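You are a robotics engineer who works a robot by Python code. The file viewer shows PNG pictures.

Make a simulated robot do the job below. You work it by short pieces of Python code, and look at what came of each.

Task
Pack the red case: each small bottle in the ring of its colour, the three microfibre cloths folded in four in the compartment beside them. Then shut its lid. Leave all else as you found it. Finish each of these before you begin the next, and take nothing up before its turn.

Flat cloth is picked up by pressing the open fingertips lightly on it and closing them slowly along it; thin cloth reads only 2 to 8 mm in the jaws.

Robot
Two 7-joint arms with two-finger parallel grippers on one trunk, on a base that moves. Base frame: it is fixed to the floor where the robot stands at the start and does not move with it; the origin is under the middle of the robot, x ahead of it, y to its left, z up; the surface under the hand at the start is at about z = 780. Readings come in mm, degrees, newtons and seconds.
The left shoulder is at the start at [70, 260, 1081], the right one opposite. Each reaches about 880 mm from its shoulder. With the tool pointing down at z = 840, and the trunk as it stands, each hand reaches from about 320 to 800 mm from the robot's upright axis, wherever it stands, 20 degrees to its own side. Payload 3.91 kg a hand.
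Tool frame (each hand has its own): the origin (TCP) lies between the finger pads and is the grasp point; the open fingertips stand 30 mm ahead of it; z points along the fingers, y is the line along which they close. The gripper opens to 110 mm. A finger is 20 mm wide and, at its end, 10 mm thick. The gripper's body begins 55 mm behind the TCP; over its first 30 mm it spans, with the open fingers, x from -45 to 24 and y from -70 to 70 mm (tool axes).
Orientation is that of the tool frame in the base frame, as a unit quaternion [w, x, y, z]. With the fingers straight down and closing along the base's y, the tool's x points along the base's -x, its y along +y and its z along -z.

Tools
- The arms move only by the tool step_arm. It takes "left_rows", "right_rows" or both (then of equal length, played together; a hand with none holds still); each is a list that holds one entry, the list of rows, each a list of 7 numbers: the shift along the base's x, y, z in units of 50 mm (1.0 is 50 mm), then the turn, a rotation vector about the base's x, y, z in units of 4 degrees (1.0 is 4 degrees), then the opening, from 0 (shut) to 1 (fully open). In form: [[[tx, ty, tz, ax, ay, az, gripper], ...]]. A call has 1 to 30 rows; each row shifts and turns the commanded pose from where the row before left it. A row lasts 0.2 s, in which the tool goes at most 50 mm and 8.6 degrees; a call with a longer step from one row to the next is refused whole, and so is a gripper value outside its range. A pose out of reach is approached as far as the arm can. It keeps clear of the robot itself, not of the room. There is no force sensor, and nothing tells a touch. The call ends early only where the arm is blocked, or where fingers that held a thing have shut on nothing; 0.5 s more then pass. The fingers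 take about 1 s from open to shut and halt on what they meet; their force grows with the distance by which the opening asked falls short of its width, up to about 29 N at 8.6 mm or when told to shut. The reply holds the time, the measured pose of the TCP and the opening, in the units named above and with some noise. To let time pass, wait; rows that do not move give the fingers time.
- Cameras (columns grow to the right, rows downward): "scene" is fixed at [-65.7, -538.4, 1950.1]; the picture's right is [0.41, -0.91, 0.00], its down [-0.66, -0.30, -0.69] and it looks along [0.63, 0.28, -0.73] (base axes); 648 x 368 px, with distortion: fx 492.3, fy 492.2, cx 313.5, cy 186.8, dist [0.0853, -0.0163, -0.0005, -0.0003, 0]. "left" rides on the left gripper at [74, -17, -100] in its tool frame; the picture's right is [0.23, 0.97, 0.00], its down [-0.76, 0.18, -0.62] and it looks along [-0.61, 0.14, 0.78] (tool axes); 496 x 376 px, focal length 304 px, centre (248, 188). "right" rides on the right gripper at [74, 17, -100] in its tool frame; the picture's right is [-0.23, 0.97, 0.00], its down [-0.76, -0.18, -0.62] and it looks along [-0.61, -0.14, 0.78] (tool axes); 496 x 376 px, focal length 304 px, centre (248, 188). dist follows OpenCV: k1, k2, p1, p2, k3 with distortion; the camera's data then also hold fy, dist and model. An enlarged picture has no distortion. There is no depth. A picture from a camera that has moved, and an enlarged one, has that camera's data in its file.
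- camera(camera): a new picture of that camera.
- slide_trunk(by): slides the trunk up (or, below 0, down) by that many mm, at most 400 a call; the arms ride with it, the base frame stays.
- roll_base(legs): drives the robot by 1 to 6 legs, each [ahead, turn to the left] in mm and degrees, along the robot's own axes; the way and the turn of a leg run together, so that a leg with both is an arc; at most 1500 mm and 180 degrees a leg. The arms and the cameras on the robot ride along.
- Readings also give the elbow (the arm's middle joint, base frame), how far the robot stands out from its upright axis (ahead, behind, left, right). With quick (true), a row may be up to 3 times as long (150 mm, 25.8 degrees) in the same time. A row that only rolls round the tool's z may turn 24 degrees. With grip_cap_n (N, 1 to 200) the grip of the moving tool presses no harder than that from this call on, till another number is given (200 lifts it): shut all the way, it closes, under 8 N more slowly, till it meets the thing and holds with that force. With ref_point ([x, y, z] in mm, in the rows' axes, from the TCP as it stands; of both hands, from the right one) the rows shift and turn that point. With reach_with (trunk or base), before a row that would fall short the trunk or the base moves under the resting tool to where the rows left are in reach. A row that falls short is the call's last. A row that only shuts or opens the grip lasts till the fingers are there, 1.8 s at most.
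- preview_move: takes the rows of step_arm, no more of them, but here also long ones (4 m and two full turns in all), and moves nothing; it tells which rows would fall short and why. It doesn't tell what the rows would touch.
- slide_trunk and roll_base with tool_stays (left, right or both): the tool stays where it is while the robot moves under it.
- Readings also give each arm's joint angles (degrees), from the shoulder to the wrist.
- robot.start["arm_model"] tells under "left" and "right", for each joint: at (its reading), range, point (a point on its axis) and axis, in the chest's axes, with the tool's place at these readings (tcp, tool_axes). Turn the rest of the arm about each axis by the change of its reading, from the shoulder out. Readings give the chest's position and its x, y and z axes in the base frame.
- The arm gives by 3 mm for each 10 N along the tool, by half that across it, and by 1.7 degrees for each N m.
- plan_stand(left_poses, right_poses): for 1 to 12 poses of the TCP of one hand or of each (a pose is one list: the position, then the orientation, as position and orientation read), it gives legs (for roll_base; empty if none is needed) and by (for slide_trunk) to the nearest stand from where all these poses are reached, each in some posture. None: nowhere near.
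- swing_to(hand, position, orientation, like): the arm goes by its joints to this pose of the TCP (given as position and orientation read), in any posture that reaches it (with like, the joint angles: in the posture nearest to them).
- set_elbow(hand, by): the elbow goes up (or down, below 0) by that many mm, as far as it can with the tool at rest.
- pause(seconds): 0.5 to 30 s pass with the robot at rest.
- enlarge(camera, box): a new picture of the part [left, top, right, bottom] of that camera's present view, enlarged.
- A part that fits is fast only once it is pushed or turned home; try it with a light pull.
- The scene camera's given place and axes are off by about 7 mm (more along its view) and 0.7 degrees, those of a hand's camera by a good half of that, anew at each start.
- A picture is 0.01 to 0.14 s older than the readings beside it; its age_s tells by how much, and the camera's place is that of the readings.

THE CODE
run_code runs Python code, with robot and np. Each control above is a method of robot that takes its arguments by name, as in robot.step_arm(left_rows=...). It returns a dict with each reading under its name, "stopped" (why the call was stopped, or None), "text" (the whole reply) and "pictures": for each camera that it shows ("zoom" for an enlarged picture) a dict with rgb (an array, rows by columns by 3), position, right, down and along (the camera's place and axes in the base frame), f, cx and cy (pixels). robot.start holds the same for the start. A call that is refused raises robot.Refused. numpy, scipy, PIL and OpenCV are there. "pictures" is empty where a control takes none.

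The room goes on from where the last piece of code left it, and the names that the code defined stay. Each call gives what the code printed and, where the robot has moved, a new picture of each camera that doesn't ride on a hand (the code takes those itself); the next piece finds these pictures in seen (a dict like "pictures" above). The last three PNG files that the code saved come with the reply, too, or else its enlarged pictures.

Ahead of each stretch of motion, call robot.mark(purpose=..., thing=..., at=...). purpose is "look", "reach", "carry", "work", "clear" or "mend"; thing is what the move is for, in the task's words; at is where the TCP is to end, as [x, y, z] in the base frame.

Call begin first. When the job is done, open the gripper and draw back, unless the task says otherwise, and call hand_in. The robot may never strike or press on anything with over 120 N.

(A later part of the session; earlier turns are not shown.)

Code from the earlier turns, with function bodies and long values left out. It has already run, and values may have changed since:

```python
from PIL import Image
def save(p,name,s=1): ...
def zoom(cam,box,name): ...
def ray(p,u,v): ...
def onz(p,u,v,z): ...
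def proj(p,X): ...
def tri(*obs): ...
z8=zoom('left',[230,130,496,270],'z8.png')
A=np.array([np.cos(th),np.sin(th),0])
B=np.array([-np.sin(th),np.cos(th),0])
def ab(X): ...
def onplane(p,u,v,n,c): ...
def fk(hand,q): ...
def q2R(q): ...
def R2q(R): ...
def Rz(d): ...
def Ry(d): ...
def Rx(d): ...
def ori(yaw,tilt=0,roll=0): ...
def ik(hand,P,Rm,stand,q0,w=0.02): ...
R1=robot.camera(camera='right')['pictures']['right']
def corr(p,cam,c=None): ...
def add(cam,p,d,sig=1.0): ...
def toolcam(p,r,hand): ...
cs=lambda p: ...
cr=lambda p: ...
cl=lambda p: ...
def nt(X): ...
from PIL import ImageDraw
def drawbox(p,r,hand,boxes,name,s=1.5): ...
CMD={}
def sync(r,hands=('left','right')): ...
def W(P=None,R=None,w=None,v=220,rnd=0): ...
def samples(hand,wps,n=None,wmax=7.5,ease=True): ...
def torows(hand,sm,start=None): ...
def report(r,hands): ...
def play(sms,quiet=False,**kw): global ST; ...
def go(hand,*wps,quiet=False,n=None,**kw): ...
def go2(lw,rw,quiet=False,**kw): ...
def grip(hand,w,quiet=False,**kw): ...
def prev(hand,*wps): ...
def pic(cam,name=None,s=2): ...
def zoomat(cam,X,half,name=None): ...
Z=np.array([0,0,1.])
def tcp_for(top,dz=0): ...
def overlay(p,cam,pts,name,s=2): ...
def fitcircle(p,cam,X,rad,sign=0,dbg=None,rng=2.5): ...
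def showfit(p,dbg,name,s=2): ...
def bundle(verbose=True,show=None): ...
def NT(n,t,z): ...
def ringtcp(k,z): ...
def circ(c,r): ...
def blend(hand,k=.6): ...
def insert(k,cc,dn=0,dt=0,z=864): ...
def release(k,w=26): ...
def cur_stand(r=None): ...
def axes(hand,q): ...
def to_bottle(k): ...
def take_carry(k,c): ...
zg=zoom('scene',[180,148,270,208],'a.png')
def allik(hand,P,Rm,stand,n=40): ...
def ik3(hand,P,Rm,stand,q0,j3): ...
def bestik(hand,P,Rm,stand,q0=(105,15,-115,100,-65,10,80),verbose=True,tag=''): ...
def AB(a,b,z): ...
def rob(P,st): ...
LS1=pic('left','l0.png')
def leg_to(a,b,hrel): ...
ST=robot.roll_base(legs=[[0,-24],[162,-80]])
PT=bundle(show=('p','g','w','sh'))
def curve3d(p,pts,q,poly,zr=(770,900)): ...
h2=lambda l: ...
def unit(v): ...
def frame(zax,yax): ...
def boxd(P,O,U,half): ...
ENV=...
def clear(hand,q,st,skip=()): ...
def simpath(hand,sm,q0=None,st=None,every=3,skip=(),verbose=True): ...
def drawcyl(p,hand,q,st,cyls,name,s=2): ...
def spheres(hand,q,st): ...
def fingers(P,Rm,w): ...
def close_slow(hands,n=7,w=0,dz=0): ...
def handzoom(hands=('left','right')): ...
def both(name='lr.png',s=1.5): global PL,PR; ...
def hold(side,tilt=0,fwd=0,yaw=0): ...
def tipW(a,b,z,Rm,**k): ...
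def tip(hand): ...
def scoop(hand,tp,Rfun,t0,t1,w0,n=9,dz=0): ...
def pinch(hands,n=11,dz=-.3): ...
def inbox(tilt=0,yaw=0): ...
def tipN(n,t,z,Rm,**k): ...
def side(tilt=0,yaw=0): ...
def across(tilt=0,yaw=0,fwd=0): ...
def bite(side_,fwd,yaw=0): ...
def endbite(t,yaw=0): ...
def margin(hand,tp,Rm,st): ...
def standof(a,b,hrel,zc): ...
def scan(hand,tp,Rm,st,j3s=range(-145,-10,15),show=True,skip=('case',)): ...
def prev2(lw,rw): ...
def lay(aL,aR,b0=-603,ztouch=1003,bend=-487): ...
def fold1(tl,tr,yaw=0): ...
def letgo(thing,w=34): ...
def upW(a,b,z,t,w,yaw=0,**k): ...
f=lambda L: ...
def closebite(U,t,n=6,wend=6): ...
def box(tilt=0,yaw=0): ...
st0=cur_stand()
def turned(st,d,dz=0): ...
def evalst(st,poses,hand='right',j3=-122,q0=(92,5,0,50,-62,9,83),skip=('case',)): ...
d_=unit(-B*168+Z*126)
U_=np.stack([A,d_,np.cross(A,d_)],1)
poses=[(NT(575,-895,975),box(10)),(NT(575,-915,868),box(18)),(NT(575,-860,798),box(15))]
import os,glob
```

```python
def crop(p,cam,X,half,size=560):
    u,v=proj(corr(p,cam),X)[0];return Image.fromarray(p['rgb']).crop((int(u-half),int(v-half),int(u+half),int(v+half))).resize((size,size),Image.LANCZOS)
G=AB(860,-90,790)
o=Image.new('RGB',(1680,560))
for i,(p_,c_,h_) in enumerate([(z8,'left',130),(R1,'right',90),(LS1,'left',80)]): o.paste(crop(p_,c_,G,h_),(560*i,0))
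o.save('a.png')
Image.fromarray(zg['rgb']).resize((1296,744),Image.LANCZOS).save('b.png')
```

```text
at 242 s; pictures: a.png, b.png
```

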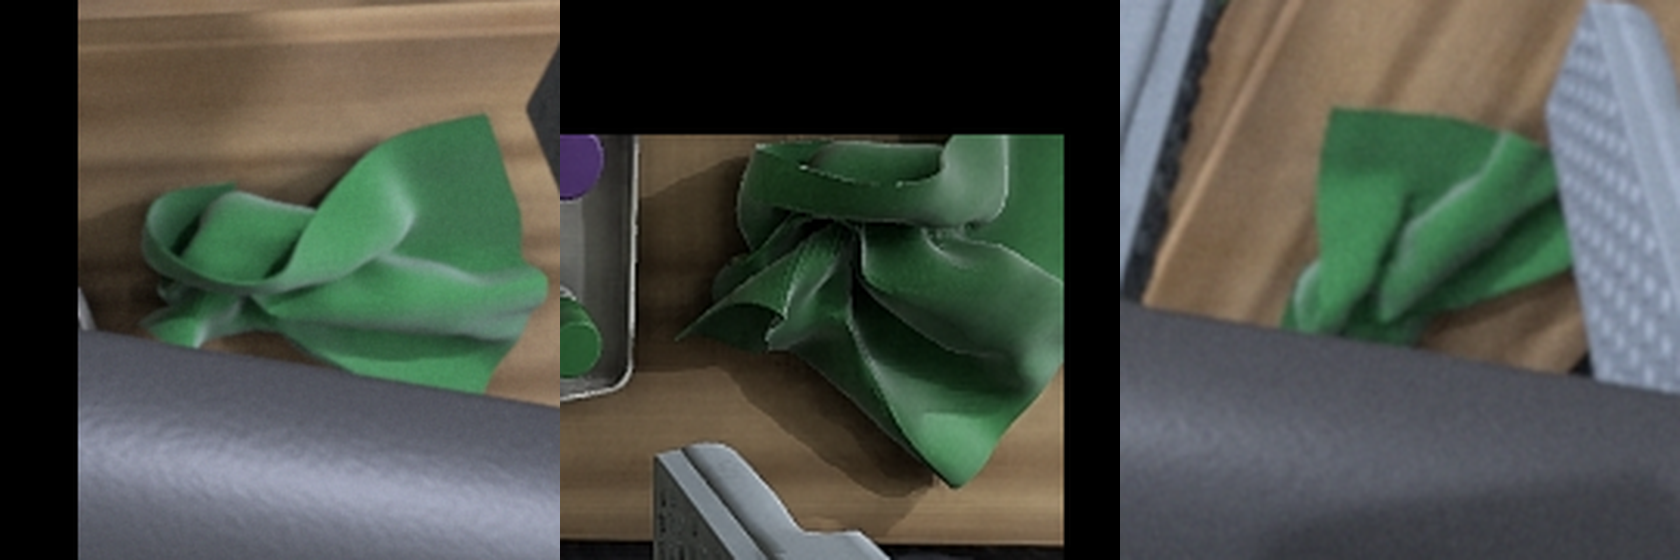

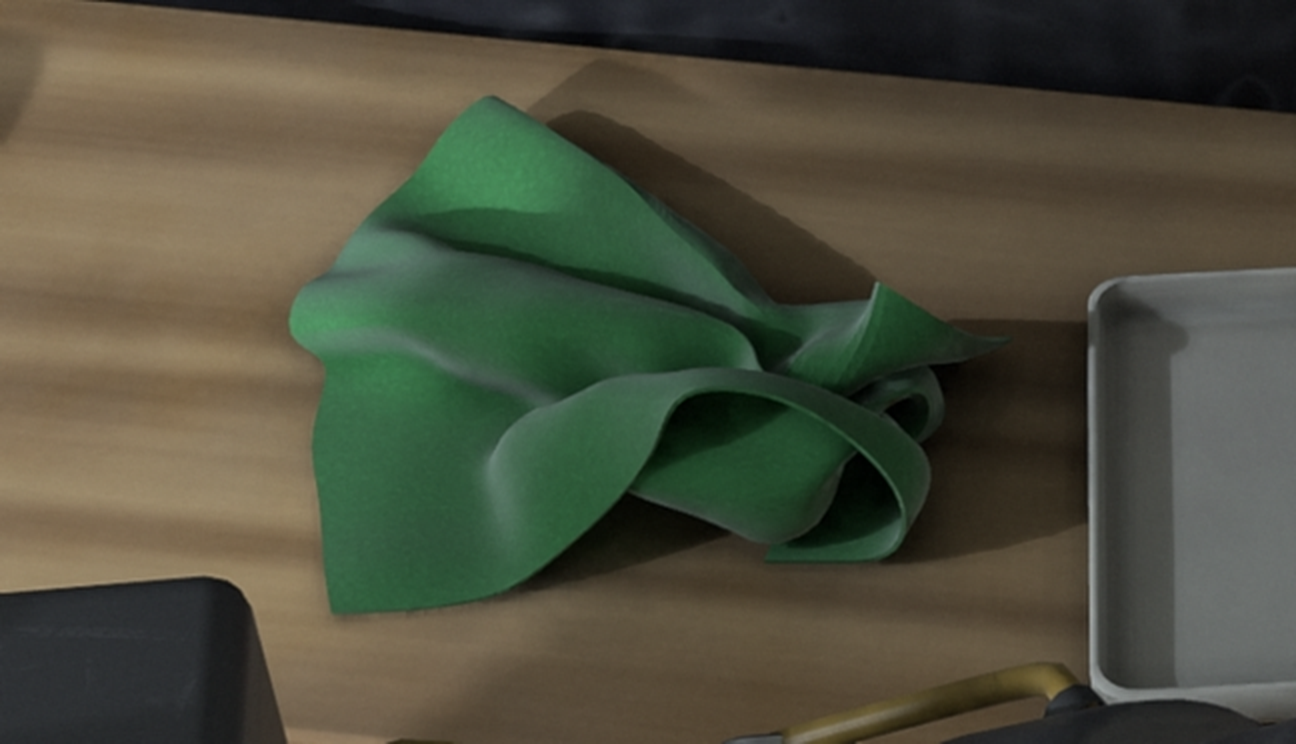

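```python
wps=[tipW(192,-548,842,endbite(30),v=110,rnd=25),tipW(235,-520,900,Rz(-35)@across(0),v=130)]
simpath('right',samples('right',wps),skip=('table',));r=prev('right',*wps)
if 'every row is in reach' in r['text']:
    robot.mark(purpose='carry',thing='purple microfibre cloth',at=NT(575,-860,828).tolist())
    go('right',*wps);both();handzoom(('right',))
```

```text
right rows 11 end q [ 104.   16. -119.  126.  -62.   -3.   49.] elb [  31. -548. 1306.] err 0.0 [(98, 'wallshelf', 'cam', 10), (115, 'rod2', 'J5', 7), (218, 'wall', 'cam', 0)]
every row is in reach
t244.4 right P [ 373.6 -431.3  930. ] err [-0.2 -0.1  1. ] 0.4deg w 5.2 q [104, 16, -119, 126, -61, -3, 49] elb [  31. -547. 1310.]
at 245 s; pictures: scene, lr.png, hz.png
```

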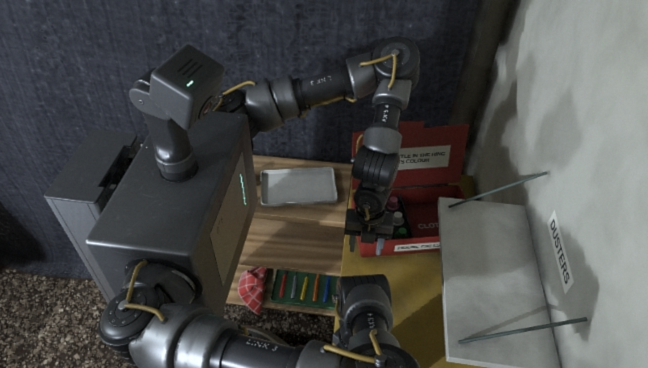

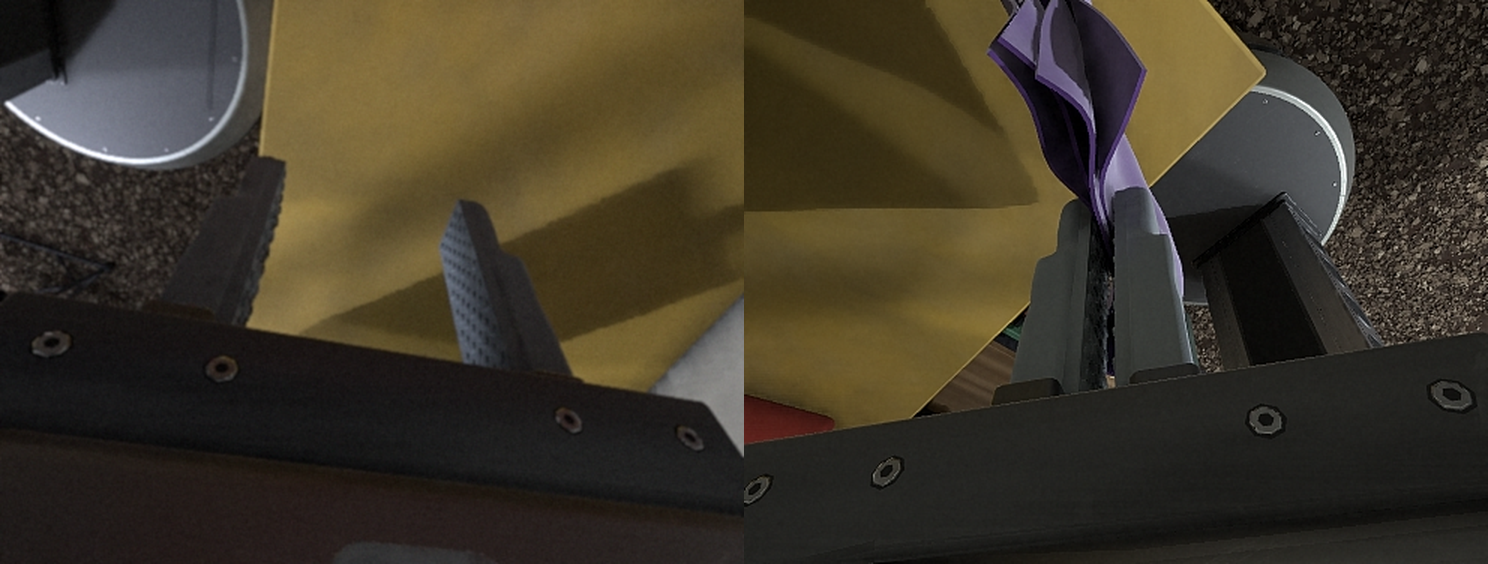

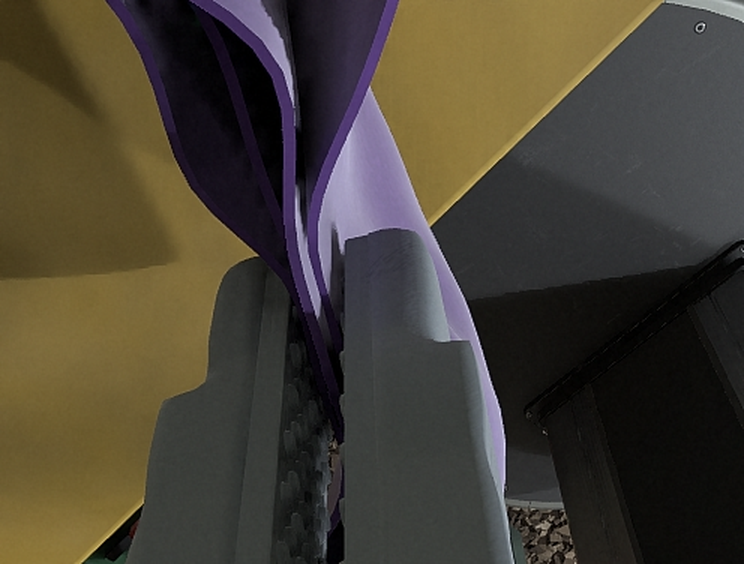

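```python
st0=cur_stand();bx,by,bh=ST['robot x, y, heading']
ok=True
for d in range(0,56,9):
    st=turned(st0,d,90);o=[clear(h,np.array(ST[h+'_joint angles']),st)[0] for h in ('left','right')];print(d,o);ok&=min(o[0][0],o[1][0])>25
if ok:
    ST=robot.slide_trunk(by=90);ST=robot.roll_base(legs=[[0,52]]);sync(ST);print(ST['text']);both()
```

```text
0 [(90, 'wallshelf', 'housing'), (88, 'wallshelf', 'cam')]
9 [(112, 'wallshelf', 'housing'), (60, 'wallshelf', 'cam')]
18 [(88, 'back', 'elbow'), (45, 'wallshelf', 'cam')]
27 [(46, 'back', 'elbow'), (42, 'wallshelf', 'cam')]
36 [(17, 'back', 'elbow'), (51, 'wallshelf', 'cam')]
45 [(2, 'back', 'elbow'), (71, 'wallshelf', 'cam')]
54 [(0, 'back', 'elbow'), (116, 'wallshelf', 'cam')]
at 245 s; pictures: none, as the robot has not moved
```

```python
def after(st,ln,turn,dz=0,base=None):
    x,y,h=base or ST['robot x, y, heading'];t=np.radians(turn);ch=ln*(np.sin(t/2)/(t/2) if abs(t)>1e-6 else 1);d=ch*np.array([np.cos(np.radians(h)+t/2),np.sin(np.radians(h)+t/2),0])
    c=np.array([x,y,0]);p=Rz(turn)@(np.array([st[0],st[1],0])-c)+c+d;return (p[0],p[1],st[2]+turn,st[3]+dz)
def sweep(ln,turn,dz=0,ql=None,qr=None,st=None,base=None):
    st=st or cur_stand();out=[]
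    for h,q in (('left',ql),('right',qr)):
        q=np.array(ST[h+'_joint angles'] if q is None else q,float)
        out.append(min(clear(h,q,after(st,ln*s,turn*s,dz,base))[0] for s in np.linspace(0,1,13)))
    return out
for ln,tn in [(-40,56),(-60,58),(-70,62),(-80,66),(-90,70)]:
    st=after(st0,ln,tn,90);print(ln,tn,ab(np.array([st[0],st[1],0])).round(),round(st[2]-16.6),sweep(ln,tn,90),evalst(st,poses,j3=-120))
for (a_,b_) in [(480,-530),(440,-520),(470,-600)]:
    q,e,m,pts=ik3('left',AB(a_,b_,959),hold('left'),st0,np.array(ST['left_joint angles']),-119);print(a_,b_,q.round(),np.linalg.norm(pts[3][:2]-[bx,by]).round())
```

```text
-40 56 [369. -91.   0.] -36 [(12, 'back', 'elbow'), (57, 'wallshelf', 'cam')] ((52, 'wallshelf', 'fore'), 17, 38)
-60 58 [360. -74.   0.] -34 [(18, 'back', 'elbow'), (63, 'wallshelf', 'cam')] ((61, 'wallshelf', 'fore'), 16, 32)
-70 62 [354. -67.   0.] -30 [(19, 'back', 'elbow'), (65, 'wallshelf', 'cam')] ((56, 'wallshelf', 'fore'), 17, 39)
-80 66 [347. -60.   0.] -26 [(21, 'back', 'elbow'), (66, 'wallshelf', 'cam')] ((54, 'wallshelf', 'fore'), 17, 44)
-90 70 [340. -54.   0.] -22 [(22, 'back', 'elbow'), (67, 'wallshelf', 'cam')] ((54, 'wallshelf', 'fore'), 17, 48)
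480 -530 [ 110.   11. -119.  125.  -59.    3.  110.] 529.0
440 -520 [ 111.    5. -119.  122.  -56.    4.  115.] 505.0
470 -600 [ 108.   11. -119.  109.  -61.    9.   97.] 531.0
at 245 s; pictures: none, as the robot has not moved
```

```python
lw=[tipW(448,-535,930,Rz(52)@hold('left'),w=36,v=120)];rw=[tipW(245,-512,903,Rz(-80)@across(0),v=100)]
ql=simpath('left',samples('left',lw));qr=simpath('right',samples('right',rw));s_=sweep(0,52,90,ql,qr);print(s_)
if min(s_[0][0],s_[1][0])>25:
    go2(lw,rw);s_=sweep(0,52,90);print(s_)
    if min(s_[0][0],s_[1][0])>25:
        ST=robot.slide_trunk(by=90);ST=robot.roll_base(legs=[[0,52]]);sync(ST);print(ST['text']);both()
```

```text
left rows 8 end q [ 106.    9. -113.  120.  -65.    4.  163.] elb [ 659. -569. 1324.] err 0.0 [(85, 'wallshelf', 'housing', 5), (118, 'rod1', 'housing', 0), (166, 'case', 'housing', 0)]
right rows 7 end q [ 104.   15. -118.  127.  -63.   -3.   96.] elb [  41. -550. 1307.] err 0.0 [(103, 'wallshelf', 'cam', 0), (124, 'rod2', 'cam', 0), (201, 'table', 'housing', 0)]
[(35, 'back', 'elbow'), (84, 'wallshelf', 'housing')]
t248.0 left P [ 581.8 -384.1  958.9] err [-0.4  0.6 -0.1] 0.6deg w 37.2 q [106, 9, -113, 120, -65, 4, 162] elb [ 662. -569. 1322.]
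t248.0 right P [ 380.8 -420.2  932.1] err [-0.3  0.5  0.1] 0.2deg w 5.2 q [104, 15, -117, 127, -63, -3, 96] elb [  39. -550. 1306.]
[(33, 'back', 'elbow'), (84, 'wallshelf', 'housing')]
t: 253.0
left_position: [834.2, -90.6, 1040.6]
left_orientation: [-0.012, 0.494, 0.869, -0.013]
left_width: 37.2
left_joint angles: [105.7, 6.5, -113.6, 116.7, -64.0, 5.4, 162.1]
left_elbow: [915.0, 70.0, 1412.0]
right_position: [736.5, -270.8, 1018.4]
right_orientation: [-0.012, -0.631, 0.776, 0.004]
right_width: 5.2
right_joint angles: [103.2, 17.3, -118.4, 126.4, -62.3, -3.6, 93.5]
right_elbow: [665.0, -499.0, 1391.0]
trunk travel left (down, up): [-831.0, 109.0]
robot x, y, heading: [408.4, -9.6, -23.3]
stands out: [520.0, 280.0, 390.0, 380.0]
chest position: [434.8, 20.6, 1324.3]
chest axes: [[0.9183, -0.3955, -0.0135], [0.395, 0.9182, -0.0304], [0.0244, 0.0226, 0.9994]]
at 253 s; pictures: scene, lr.png
```

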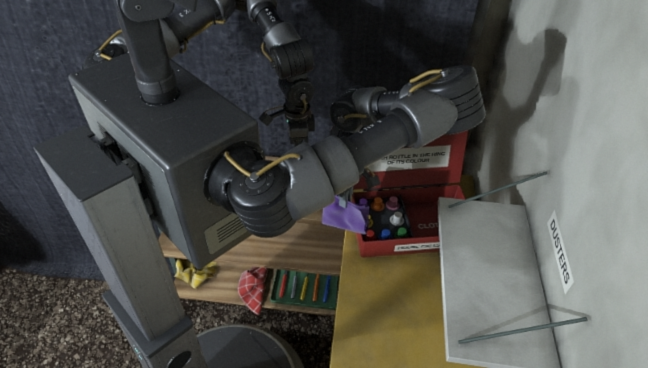

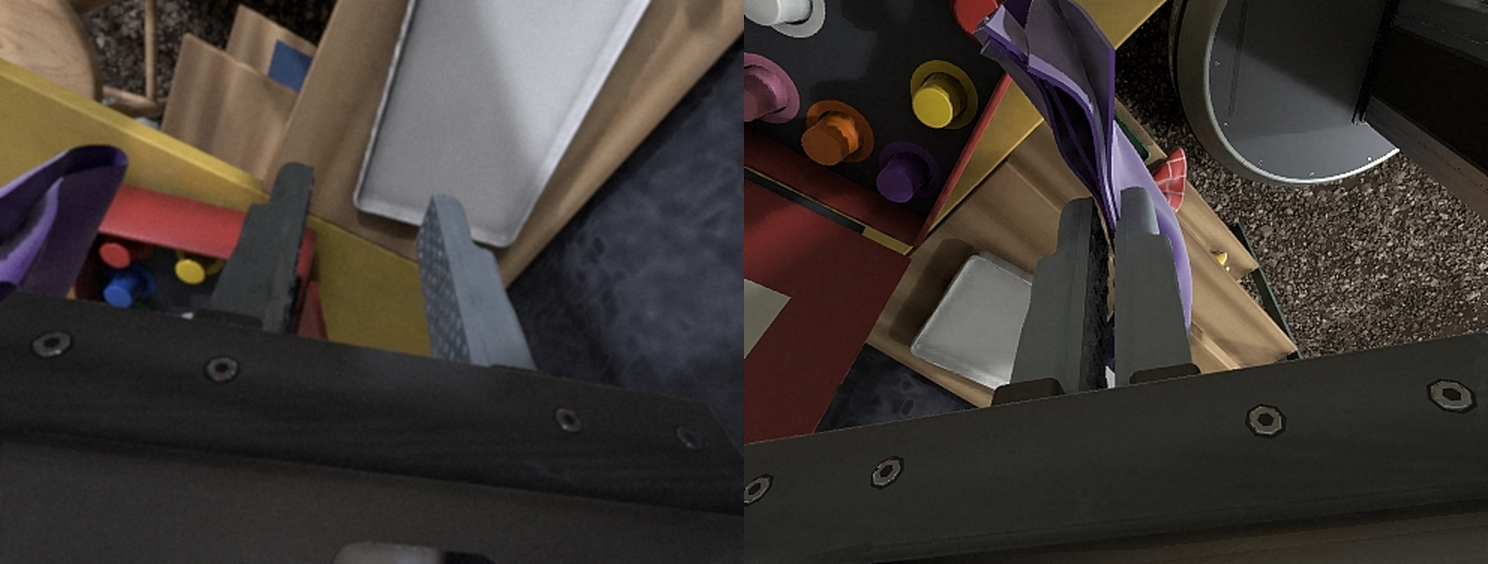

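```python
ST=robot.pause(seconds=1.0);print(ST['text']);sync(ST);both()
```

```text
t: 258.1
left_position: [810.3, -97.5, 1049.4]
left_orientation: [-0.003, 0.494, 0.869, -0.003]
left_width: 37.2
left_joint angles: [106.0, 4.5, -112.9, 116.8, -64.5, 5.6, 164.1]
left_elbow: [909.0, 59.0, 1415.0]
right_position: [713.4, -276.8, 1023.3]
right_orientation: [-0.001, -0.631, 0.776, -0.001]
right_width: 5.2
right_joint angles: [103.2, 19.0, -118.7, 128.6, -62.0, -5.1, 93.7]
right_elbow: [657.0, -508.0, 1391.0]
trunk travel left (down, up): [-831.0, 109.0]
robot x, y, heading: [408.2, -9.2, -23.3]
stands out: [510.0, 280.0, 370.0, 400.0]
chest position: [415.6, 20.0, 1324.2]
chest axes: [[0.9186, -0.3951, 0.0001], [0.395, 0.9184, -0.0236], [0.0092, 0.0218, 0.9997]]
at 258 s; pictures: scene, lr.png
```

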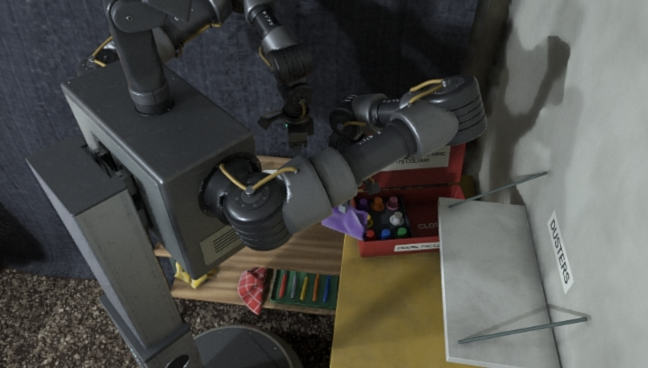

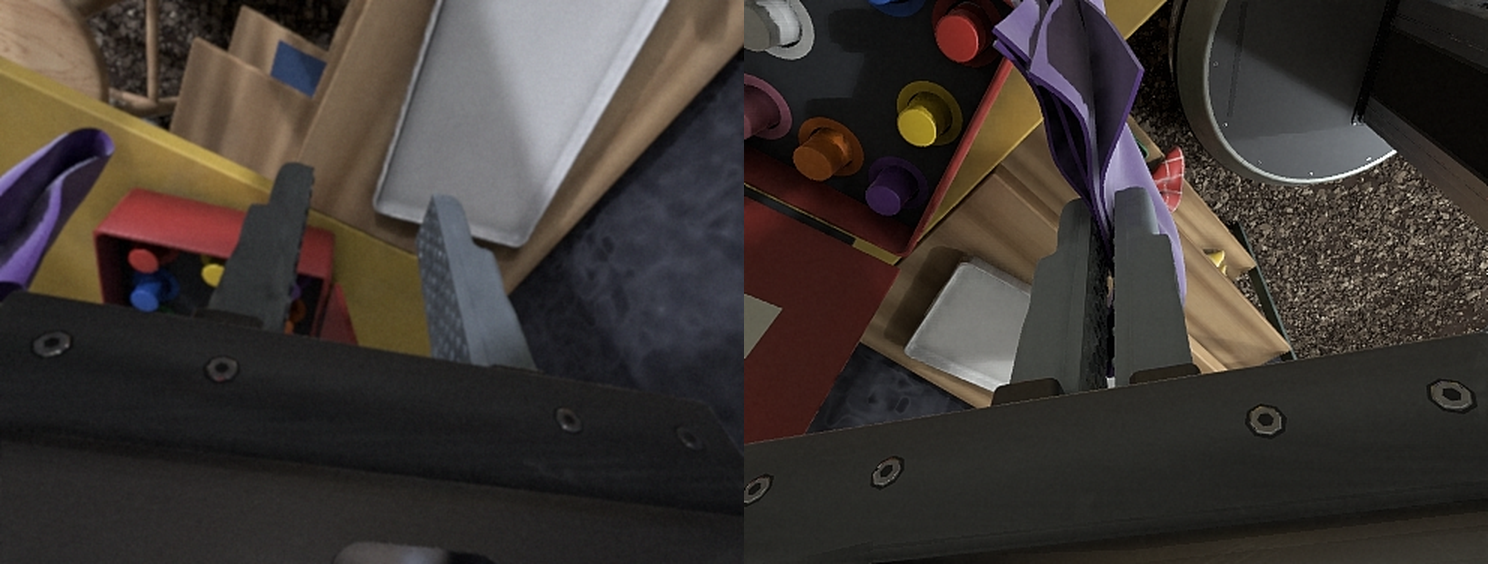

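```python
import time
for i in range(14):
    r=robot.camera(camera='left')
    print(r.get('t'),r.get('chest position'),r.get('chest axes',[0,0,0])[2],np.round(r['pictures']['left']['position'],1))
    time.sleep(.15)
print(r['text'])
```

```text
None None 0 [ 758.7  -43.6 1150.2]
None None 0 [ 758.7  -43.6 1150.2]
None None 0 [ 758.7  -43.6 1150.2]
None None 0 [ 758.7  -43.6 1150.2]
None None 0 [ 758.7  -43.6 1150.2]
None None 0 [ 758.7  -43.6 1150.2]
None None 0 [ 758.7  -43.6 1150.2]
None None 0 [ 758.7  -43.6 1150.2]
None None 0 [ 758.7  -43.6 1150.2]
None None 0 [ 758.7  -43.6 1150.2]
None None 0 [ 758.7  -43.6 1150.2]
None None 0 [ 758.7  -43.6 1150.2]
None None 0 [ 758.7  -43.6 1150.2]
None None 0 [ 758.7  -43.6 1150.2]
taken
at 258 s; pictures: none, as the robot has not moved
```

```python
z1_=robot.enlarge(camera='right',box=[270,0,496,171])['pictures']['zoom']
z2_=robot.enlarge(camera='scene',box=[60,230,304,368])['pictures']['zoom']
z3_=robot.enlarge(camera='scene',box=[330,20,574,158])['pictures']['zoom']
def bright(p,g=.6): return Image.fromarray((255*(p['rgb']/255.)**g).astype(np.uint8))
bright(z1_).resize((992,752),Image.LANCZOS).save('a.png');bright(z2_).resize((1296,740),Image.LANCZOS).save('b.png');bright(z3_,.8).resize((1296,740),Image.LANCZOS).save('c.png')
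print(robot.start['text'][:1500])
```

```text
t: 0.0
left_position: [554.0, 25.3, 1091.7]
left_orientation: [0.001, -0.001, 1.0, -0.002]
left_width: 110.0
left_joint angles: [134.4, -8.1, -122.7, 64.4, -76.9, 55.8, 155.9]
left_elbow: [347.0, 181.0, 1329.0]
right_position: [446.9, -448.5, 1143.3]
right_orientation: [0.0, 0.0, 1.0, 0.0]
right_width: 110.0
right_joint angles: [-16.9, 146.7, 22.4, 92.9, -79.5, 52.7, 118.7]
right_elbow: [192.0, -458.0, 1381.0]
trunk travel left (down, up): [-591.0, 349.0]
robot x, y, heading: [0.2, 0.8, -0.2]
stands out: [600.0, 280.0, 320.0, 540.0]
chest position: [0.2, -0.2, 1080.9]
chest axes: [[1.0, 0.0, -0.0002], [0.0, 1.0, 0.0002], [0.0002, -0.0002, 1.0]]
at 258 s; pictures: a.png, b.png, c.png
```

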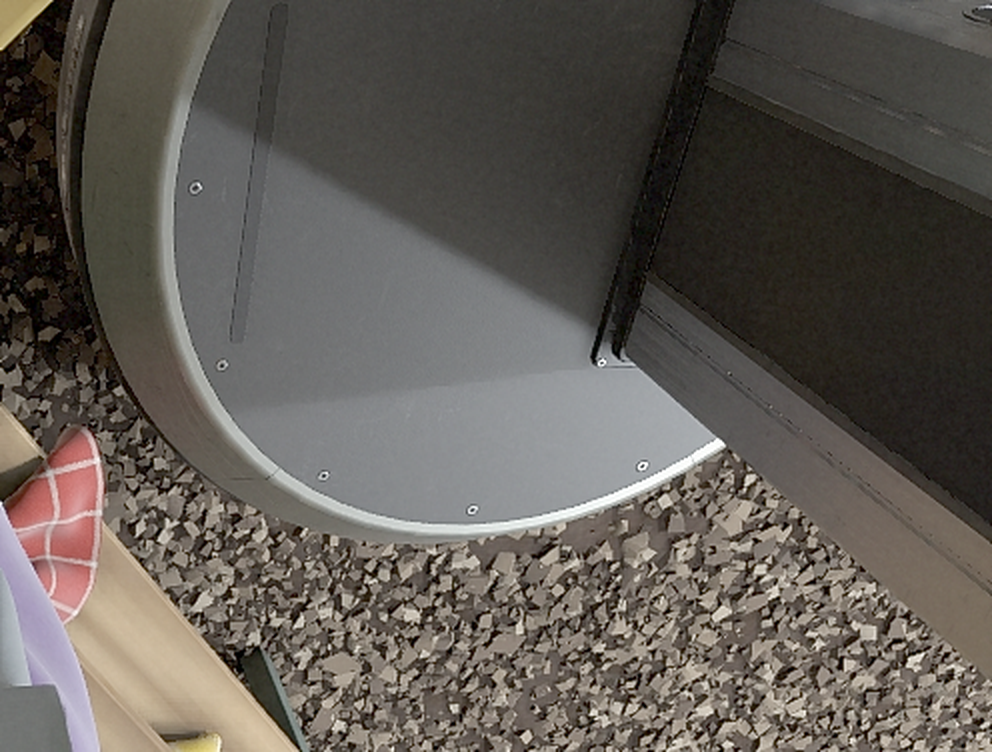

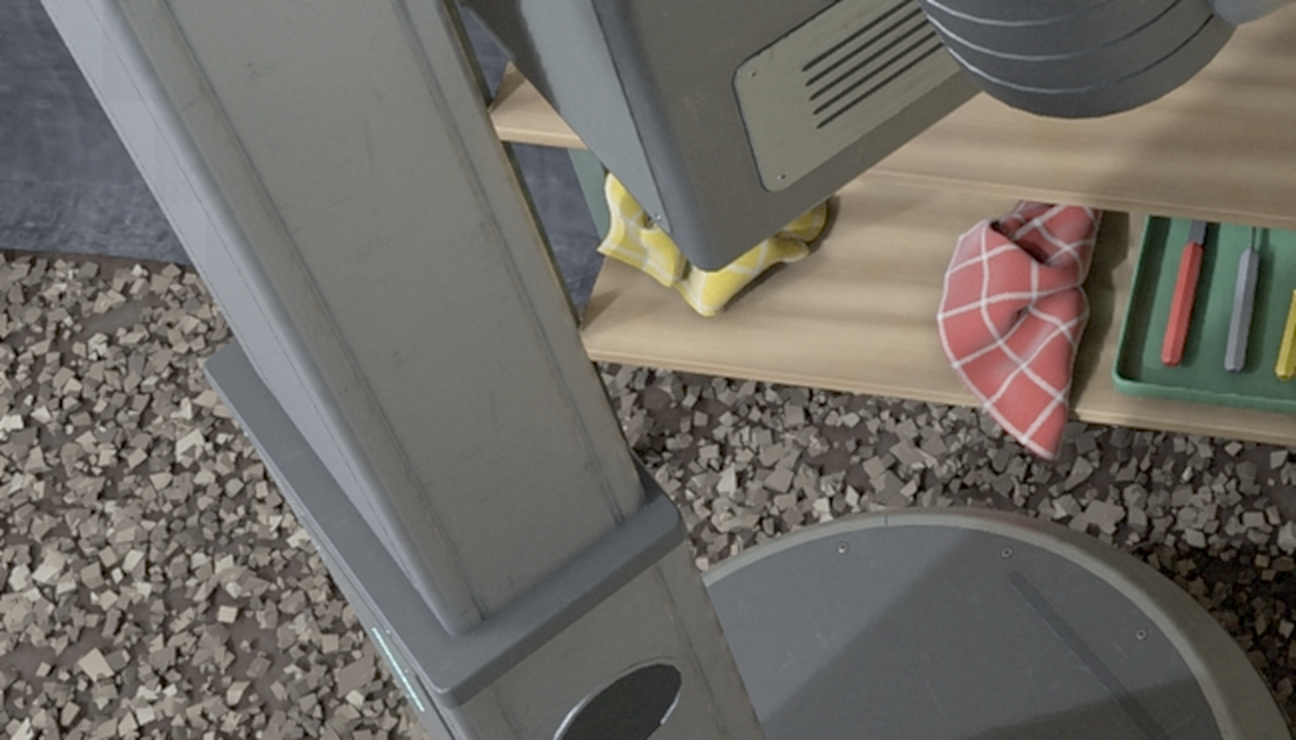

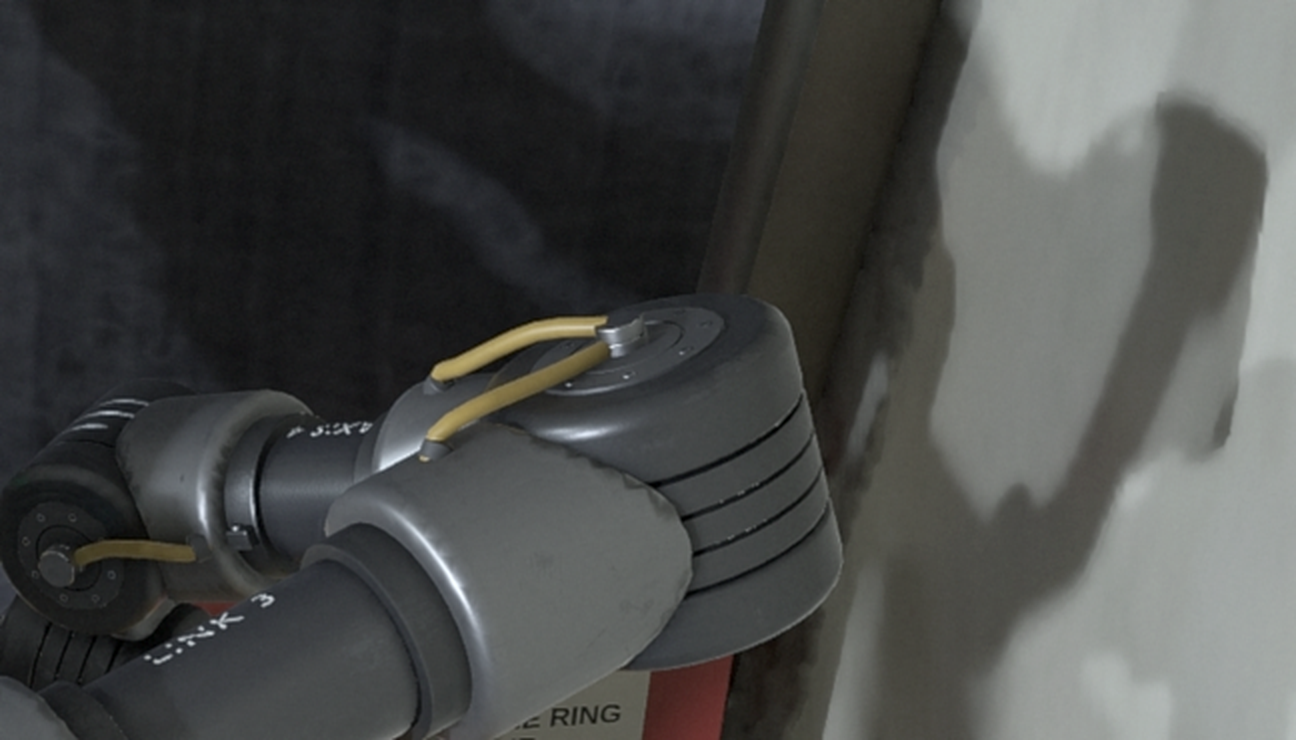

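```python
X=AB(260,-278,0);ims=[]
for k,v in list(globals().items()):
    if isinstance(v,dict) and 'rgb' in v and 'position' in v and k not in('v','p_','p'):
        uv=proj(v,X)[0];H,Wd=v['rgb'].shape[:2];fr=(X-np.array(v['position']))@np.array(v['along'])
        if fr>0 and 0<uv[0]<Wd and 0<uv[1]<H:
            print(k,ab(np.array(v['position'])).round(),uv.round());im=Image.fromarray(v['rgb']).resize((496,376));d=ImageDraw.Draw(im);u,w_=uv[0]*496/Wd,uv[1]*376/H;d.ellipse([u-12,w_-12,u+12,w_+12],outline='cyan');d.text((5,5),k,fill='cyan');ims.append(im)
o=Image.new('RGB',(496*3,376*((len(ims)+2)//3)))
for i,im in enumerate(ims): o.paste(im,(496*(i%3),376*(i//3)))
o.save('a.png')
both();overlay(PR,'right',[np.r_[v[:2],850] for k,v in PT.items() if k.startswith('r_')],'b.png')
```

```text
P1 [  83. -623.  884.] [463.  64.]
LS1 [ 665.  282. 1231.] [85. 51.]
Lp [ 561. -567. 1231.] [154.  29.]
zL [ 561. -567. 1231.] [ 3. 22.]
pl [ 544. -578.  971.] [199. 209.]
pr [ 207. -624.  955.] [357.  24.]
P0 [ 129. -621.  957.] [332.  70.]
at 258 s; pictures: a.png, lr.png, b.png
```

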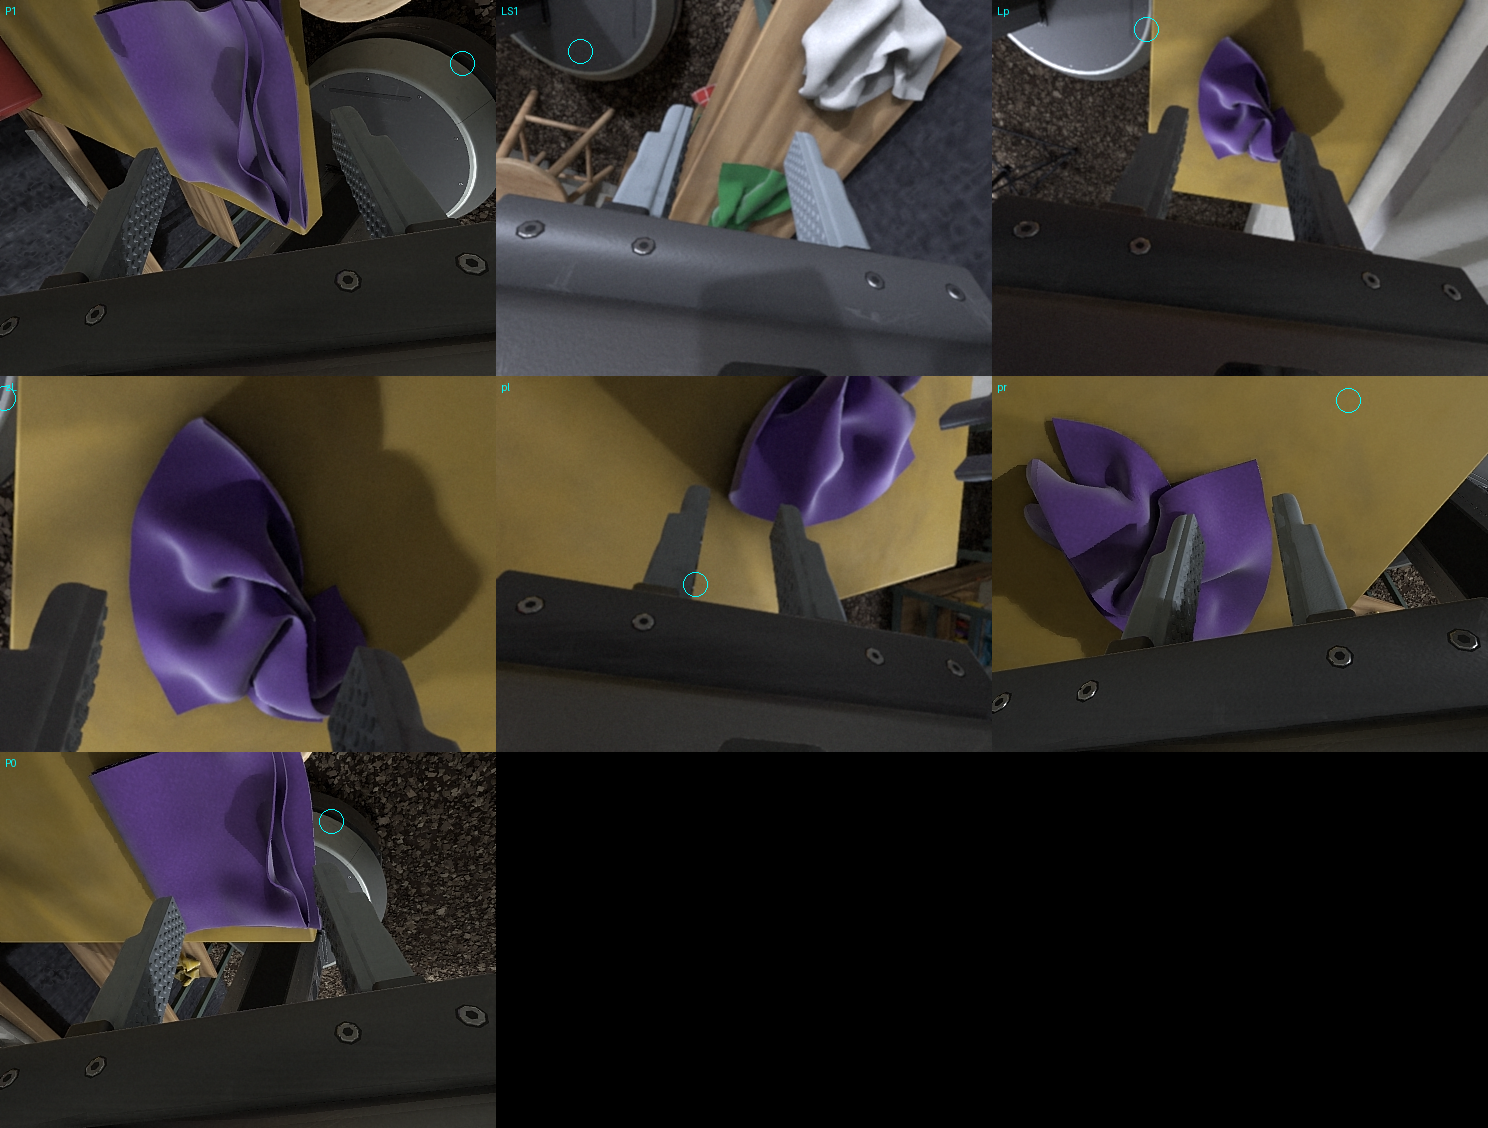

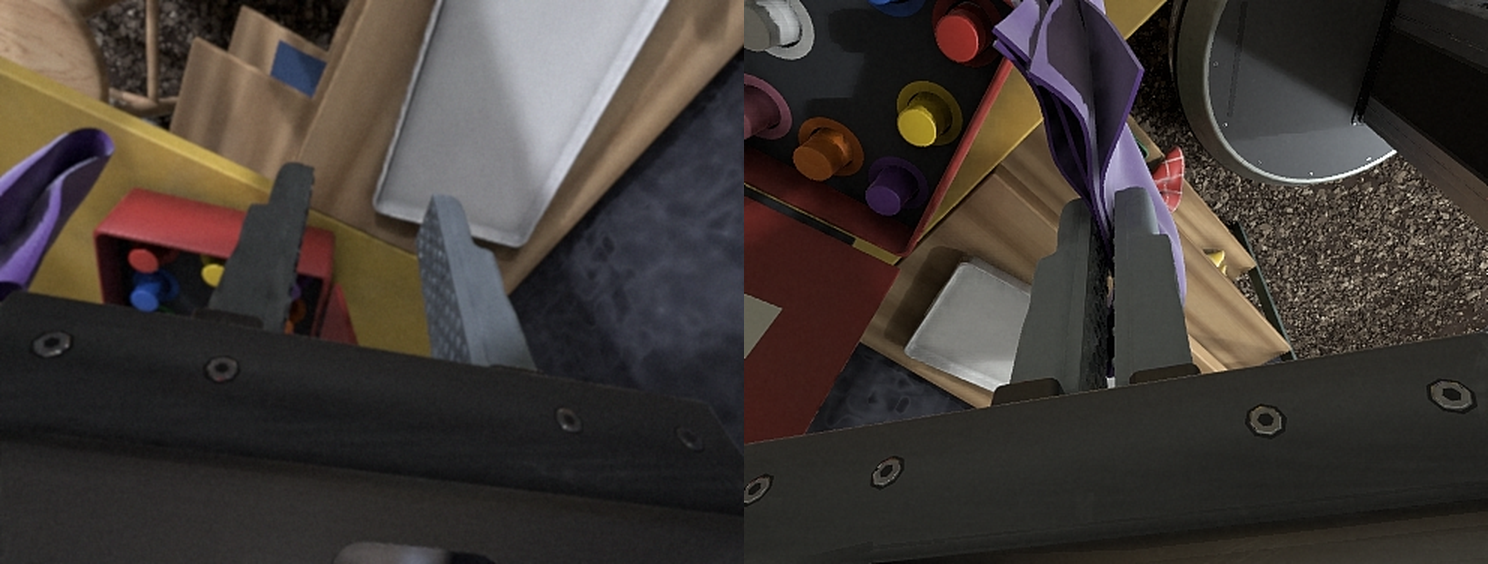

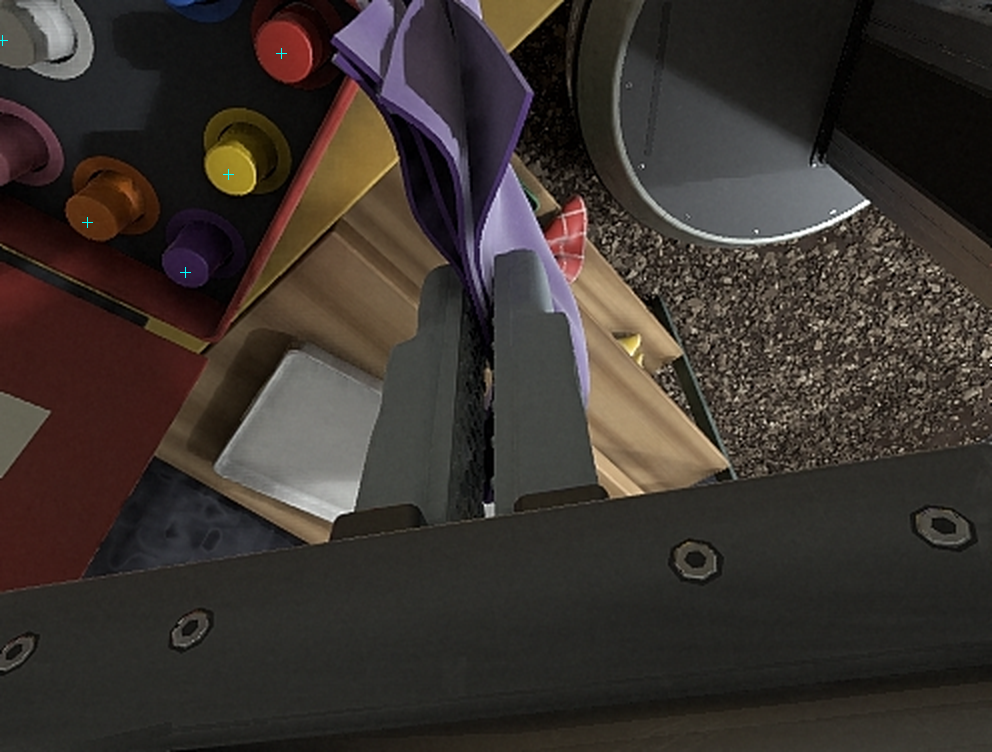

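```python
def tiltdeg(r=None): 
    z=(r or ST)['chest axes'][2];return np.degrees(z[:2]).round(2)
wps=[tipN(565,-720,990,box(3,-6),v=200,rnd=60),tipN(573,-893,950,box(10),v=150)]
simpath('right',samples('right',wps));r=prev('right',*wps)
if 'every row is in reach' in r['text']:
    robot.mark(purpose='carry',thing='purple microfibre cloth',at=NT(573,-855,826).tolist())
    go('right',*wps);print(tiltdeg());both();Image.fromarray(PR['rgb']).resize((992,752),Image.LANCZOS).save('r.png')
```

```text
right rows 15 end q [  95.   13. -131.   59.  -56.   14.   88.] elb [ 536. -633. 1340.] err 0.0 [(65, 'wallshelf', 'cam', 11), (79, 'wall', 'housing', 14), (80, 'rod1', 'cam', 11), (98, 'lid', 'housing', 12)]
every row is in reach
t262.5 right P [ 936.5 -495.9  976.6] err [ 1.4 -3.6 -2. ] 0.1deg w 5.2 q [93, 14, -128, 56, -58, 13, 86] elb [ 517. -658. 1324.]
[0.5 1.2]
at 263 s; pictures: scene, lr.png, r.png
```

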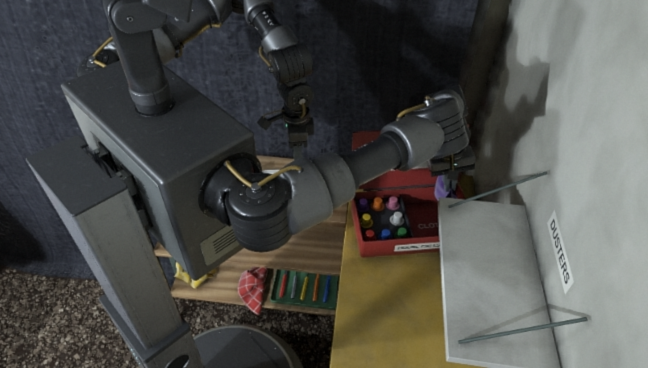

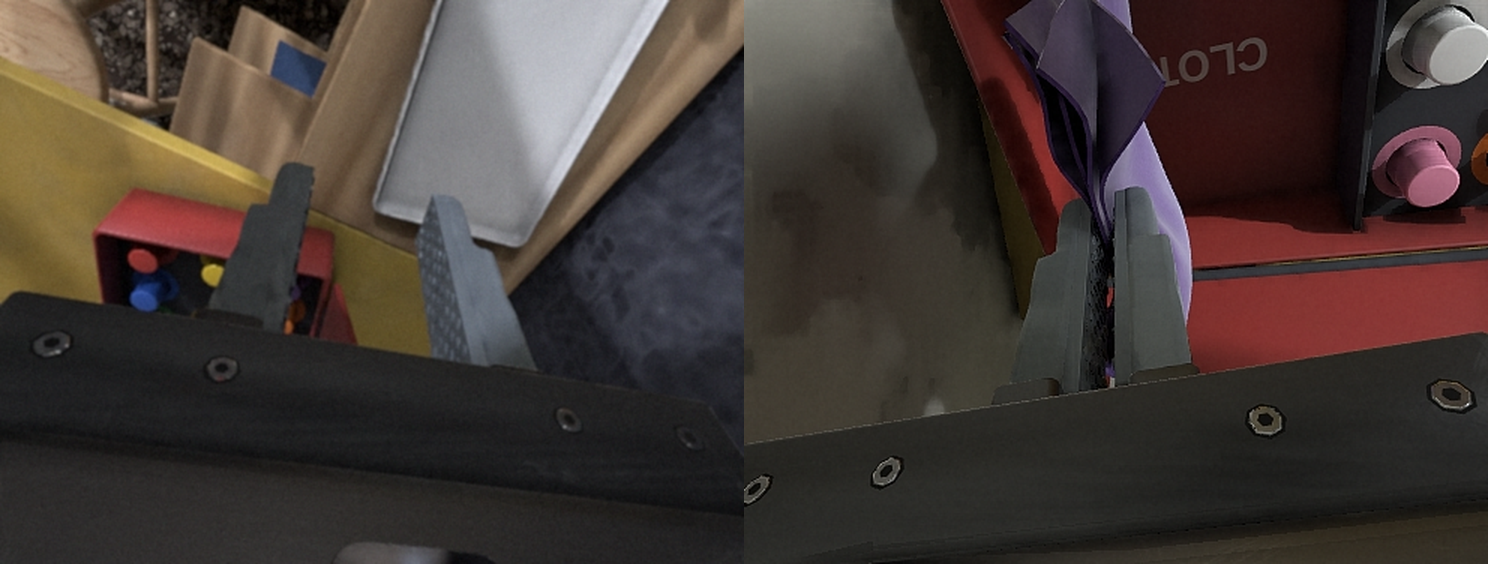

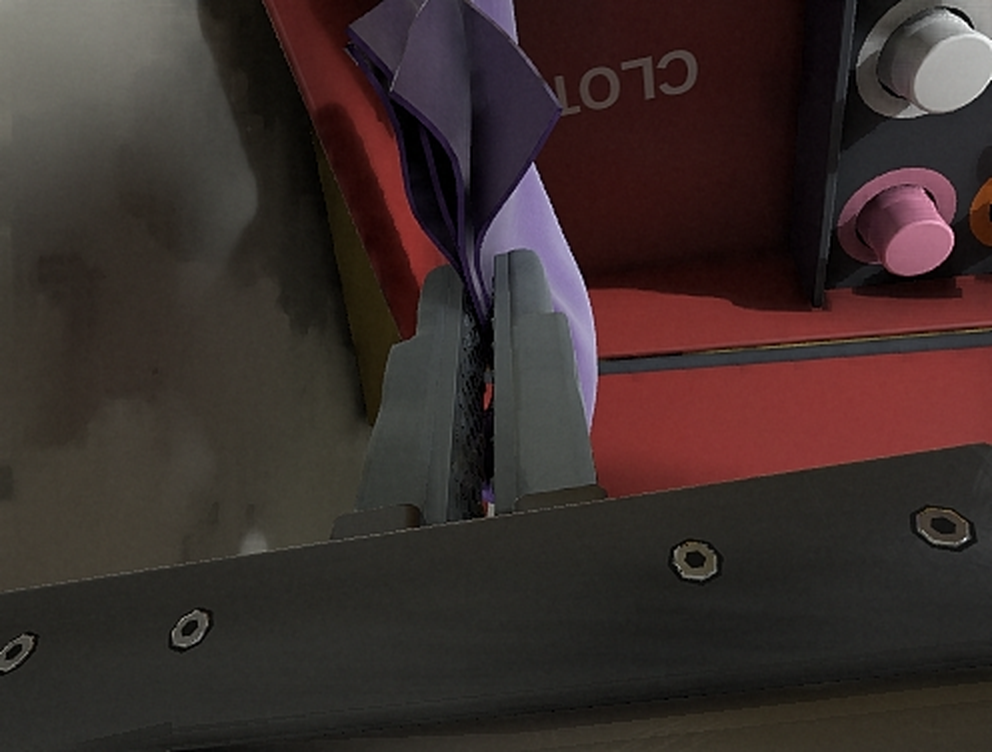

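```python
blend('right',1.)
print(nt(CMD['right'][0]+29*CMD['right'][1][:,2]))
for u,v in [(515,30),(535,165),(570,250),(595,350),(596,420)]:
    print([nt(onz(cr(PR),u/2,v/2,z)).round() for z in (850,865,900)])
print('divider top',nt(onz(cr(PR),818/2,300/2,843)),'end rim',nt(onz(cr(PR),272/2,10/2,860)),nt(onz(cr(PR),375/2,270/2,860)),'back rim',nt(onz(cr(PR),800/2,340/2,860)),'floor back',nt(onz(cr(PR),700/2,255/2,785)))
zoomat('scene',NT(573,-893,900),40,'z.png');
```

```text
[ 572.5 -896.8  948. ]
[array([ 535., -897.,  850.]), array([ 533., -894.,  865.]), array([ 527., -888.,  900.])]
[array([ 580., -899.,  850.]), array([ 574., -896.,  865.]), array([ 561., -889.,  900.])]
[array([ 616., -892.,  850.]), array([ 608., -889.,  865.]), array([ 589., -884.,  900.])]
[array([ 667., -888.,  850.]), array([ 655., -886.,  865.]), array([ 629., -881.,  900.])]
[array([ 710., -893.,  850.]), array([ 696., -891.,  865.]), array([ 662., -885.,  900.])]
divider top [ 656.1 -797.2  843. ] end rim [ 512.6 -970.7  860. ] [ 608.3 -971.3  860. ] back rim [ 662.6 -806.6  860. ] floor back [ 662.2 -838.1  785. ]
at 263 s; pictures: z.png
```

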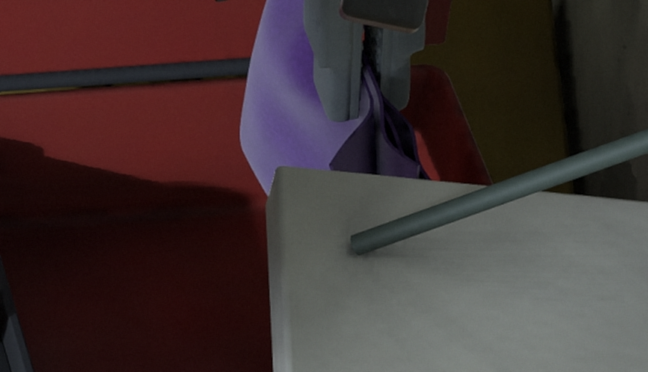

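```python
wps=[tipN(572,-934,884,box(18),v=90,rnd=12),tipN(572,-908,868,box(18),v=60,rnd=12),tipN(572,-877,843,box(17),v=60,rnd=12),tipN(572,-858,818,box(16),v=60,rnd=8),tipN(572,-851,803,box(14),v=50)]
simpath('right',samples('right',wps),skip=('case',));r=prev('right',*wps)
if 'every row is in reach' in r['text']:
    go('right',*wps);print(tiltdeg());both();Image.fromarray(PR['rgb']).resize((992,752),Image.LANCZOS).save('r.png');zoomat('scene',NT(573,-860,830),50,'z.png');
```

```text
right rows 16 end q [  79.   10. -130.   54.  -49.   -1.   91.] elb [ 546. -611. 1233.] err 0.0 [(53, 'lid', 'housing', 15), (56, 'wallshelf', 'fore', 15), (58, 'wall', 'housing', 3), (65, 'rod1', 'fore', 15)]
every row is in reach
t266.3 right P [ 912.3 -454.2  831.4] err [-0.3  0.3  0.3] 0.2deg w 5.4 q [75, 11, -120, 52, -53, -6, 84] elb [ 518. -635. 1211.]
[0.5 1.2]
at 266 s; pictures: scene, lr.png, r.png, z.png
```

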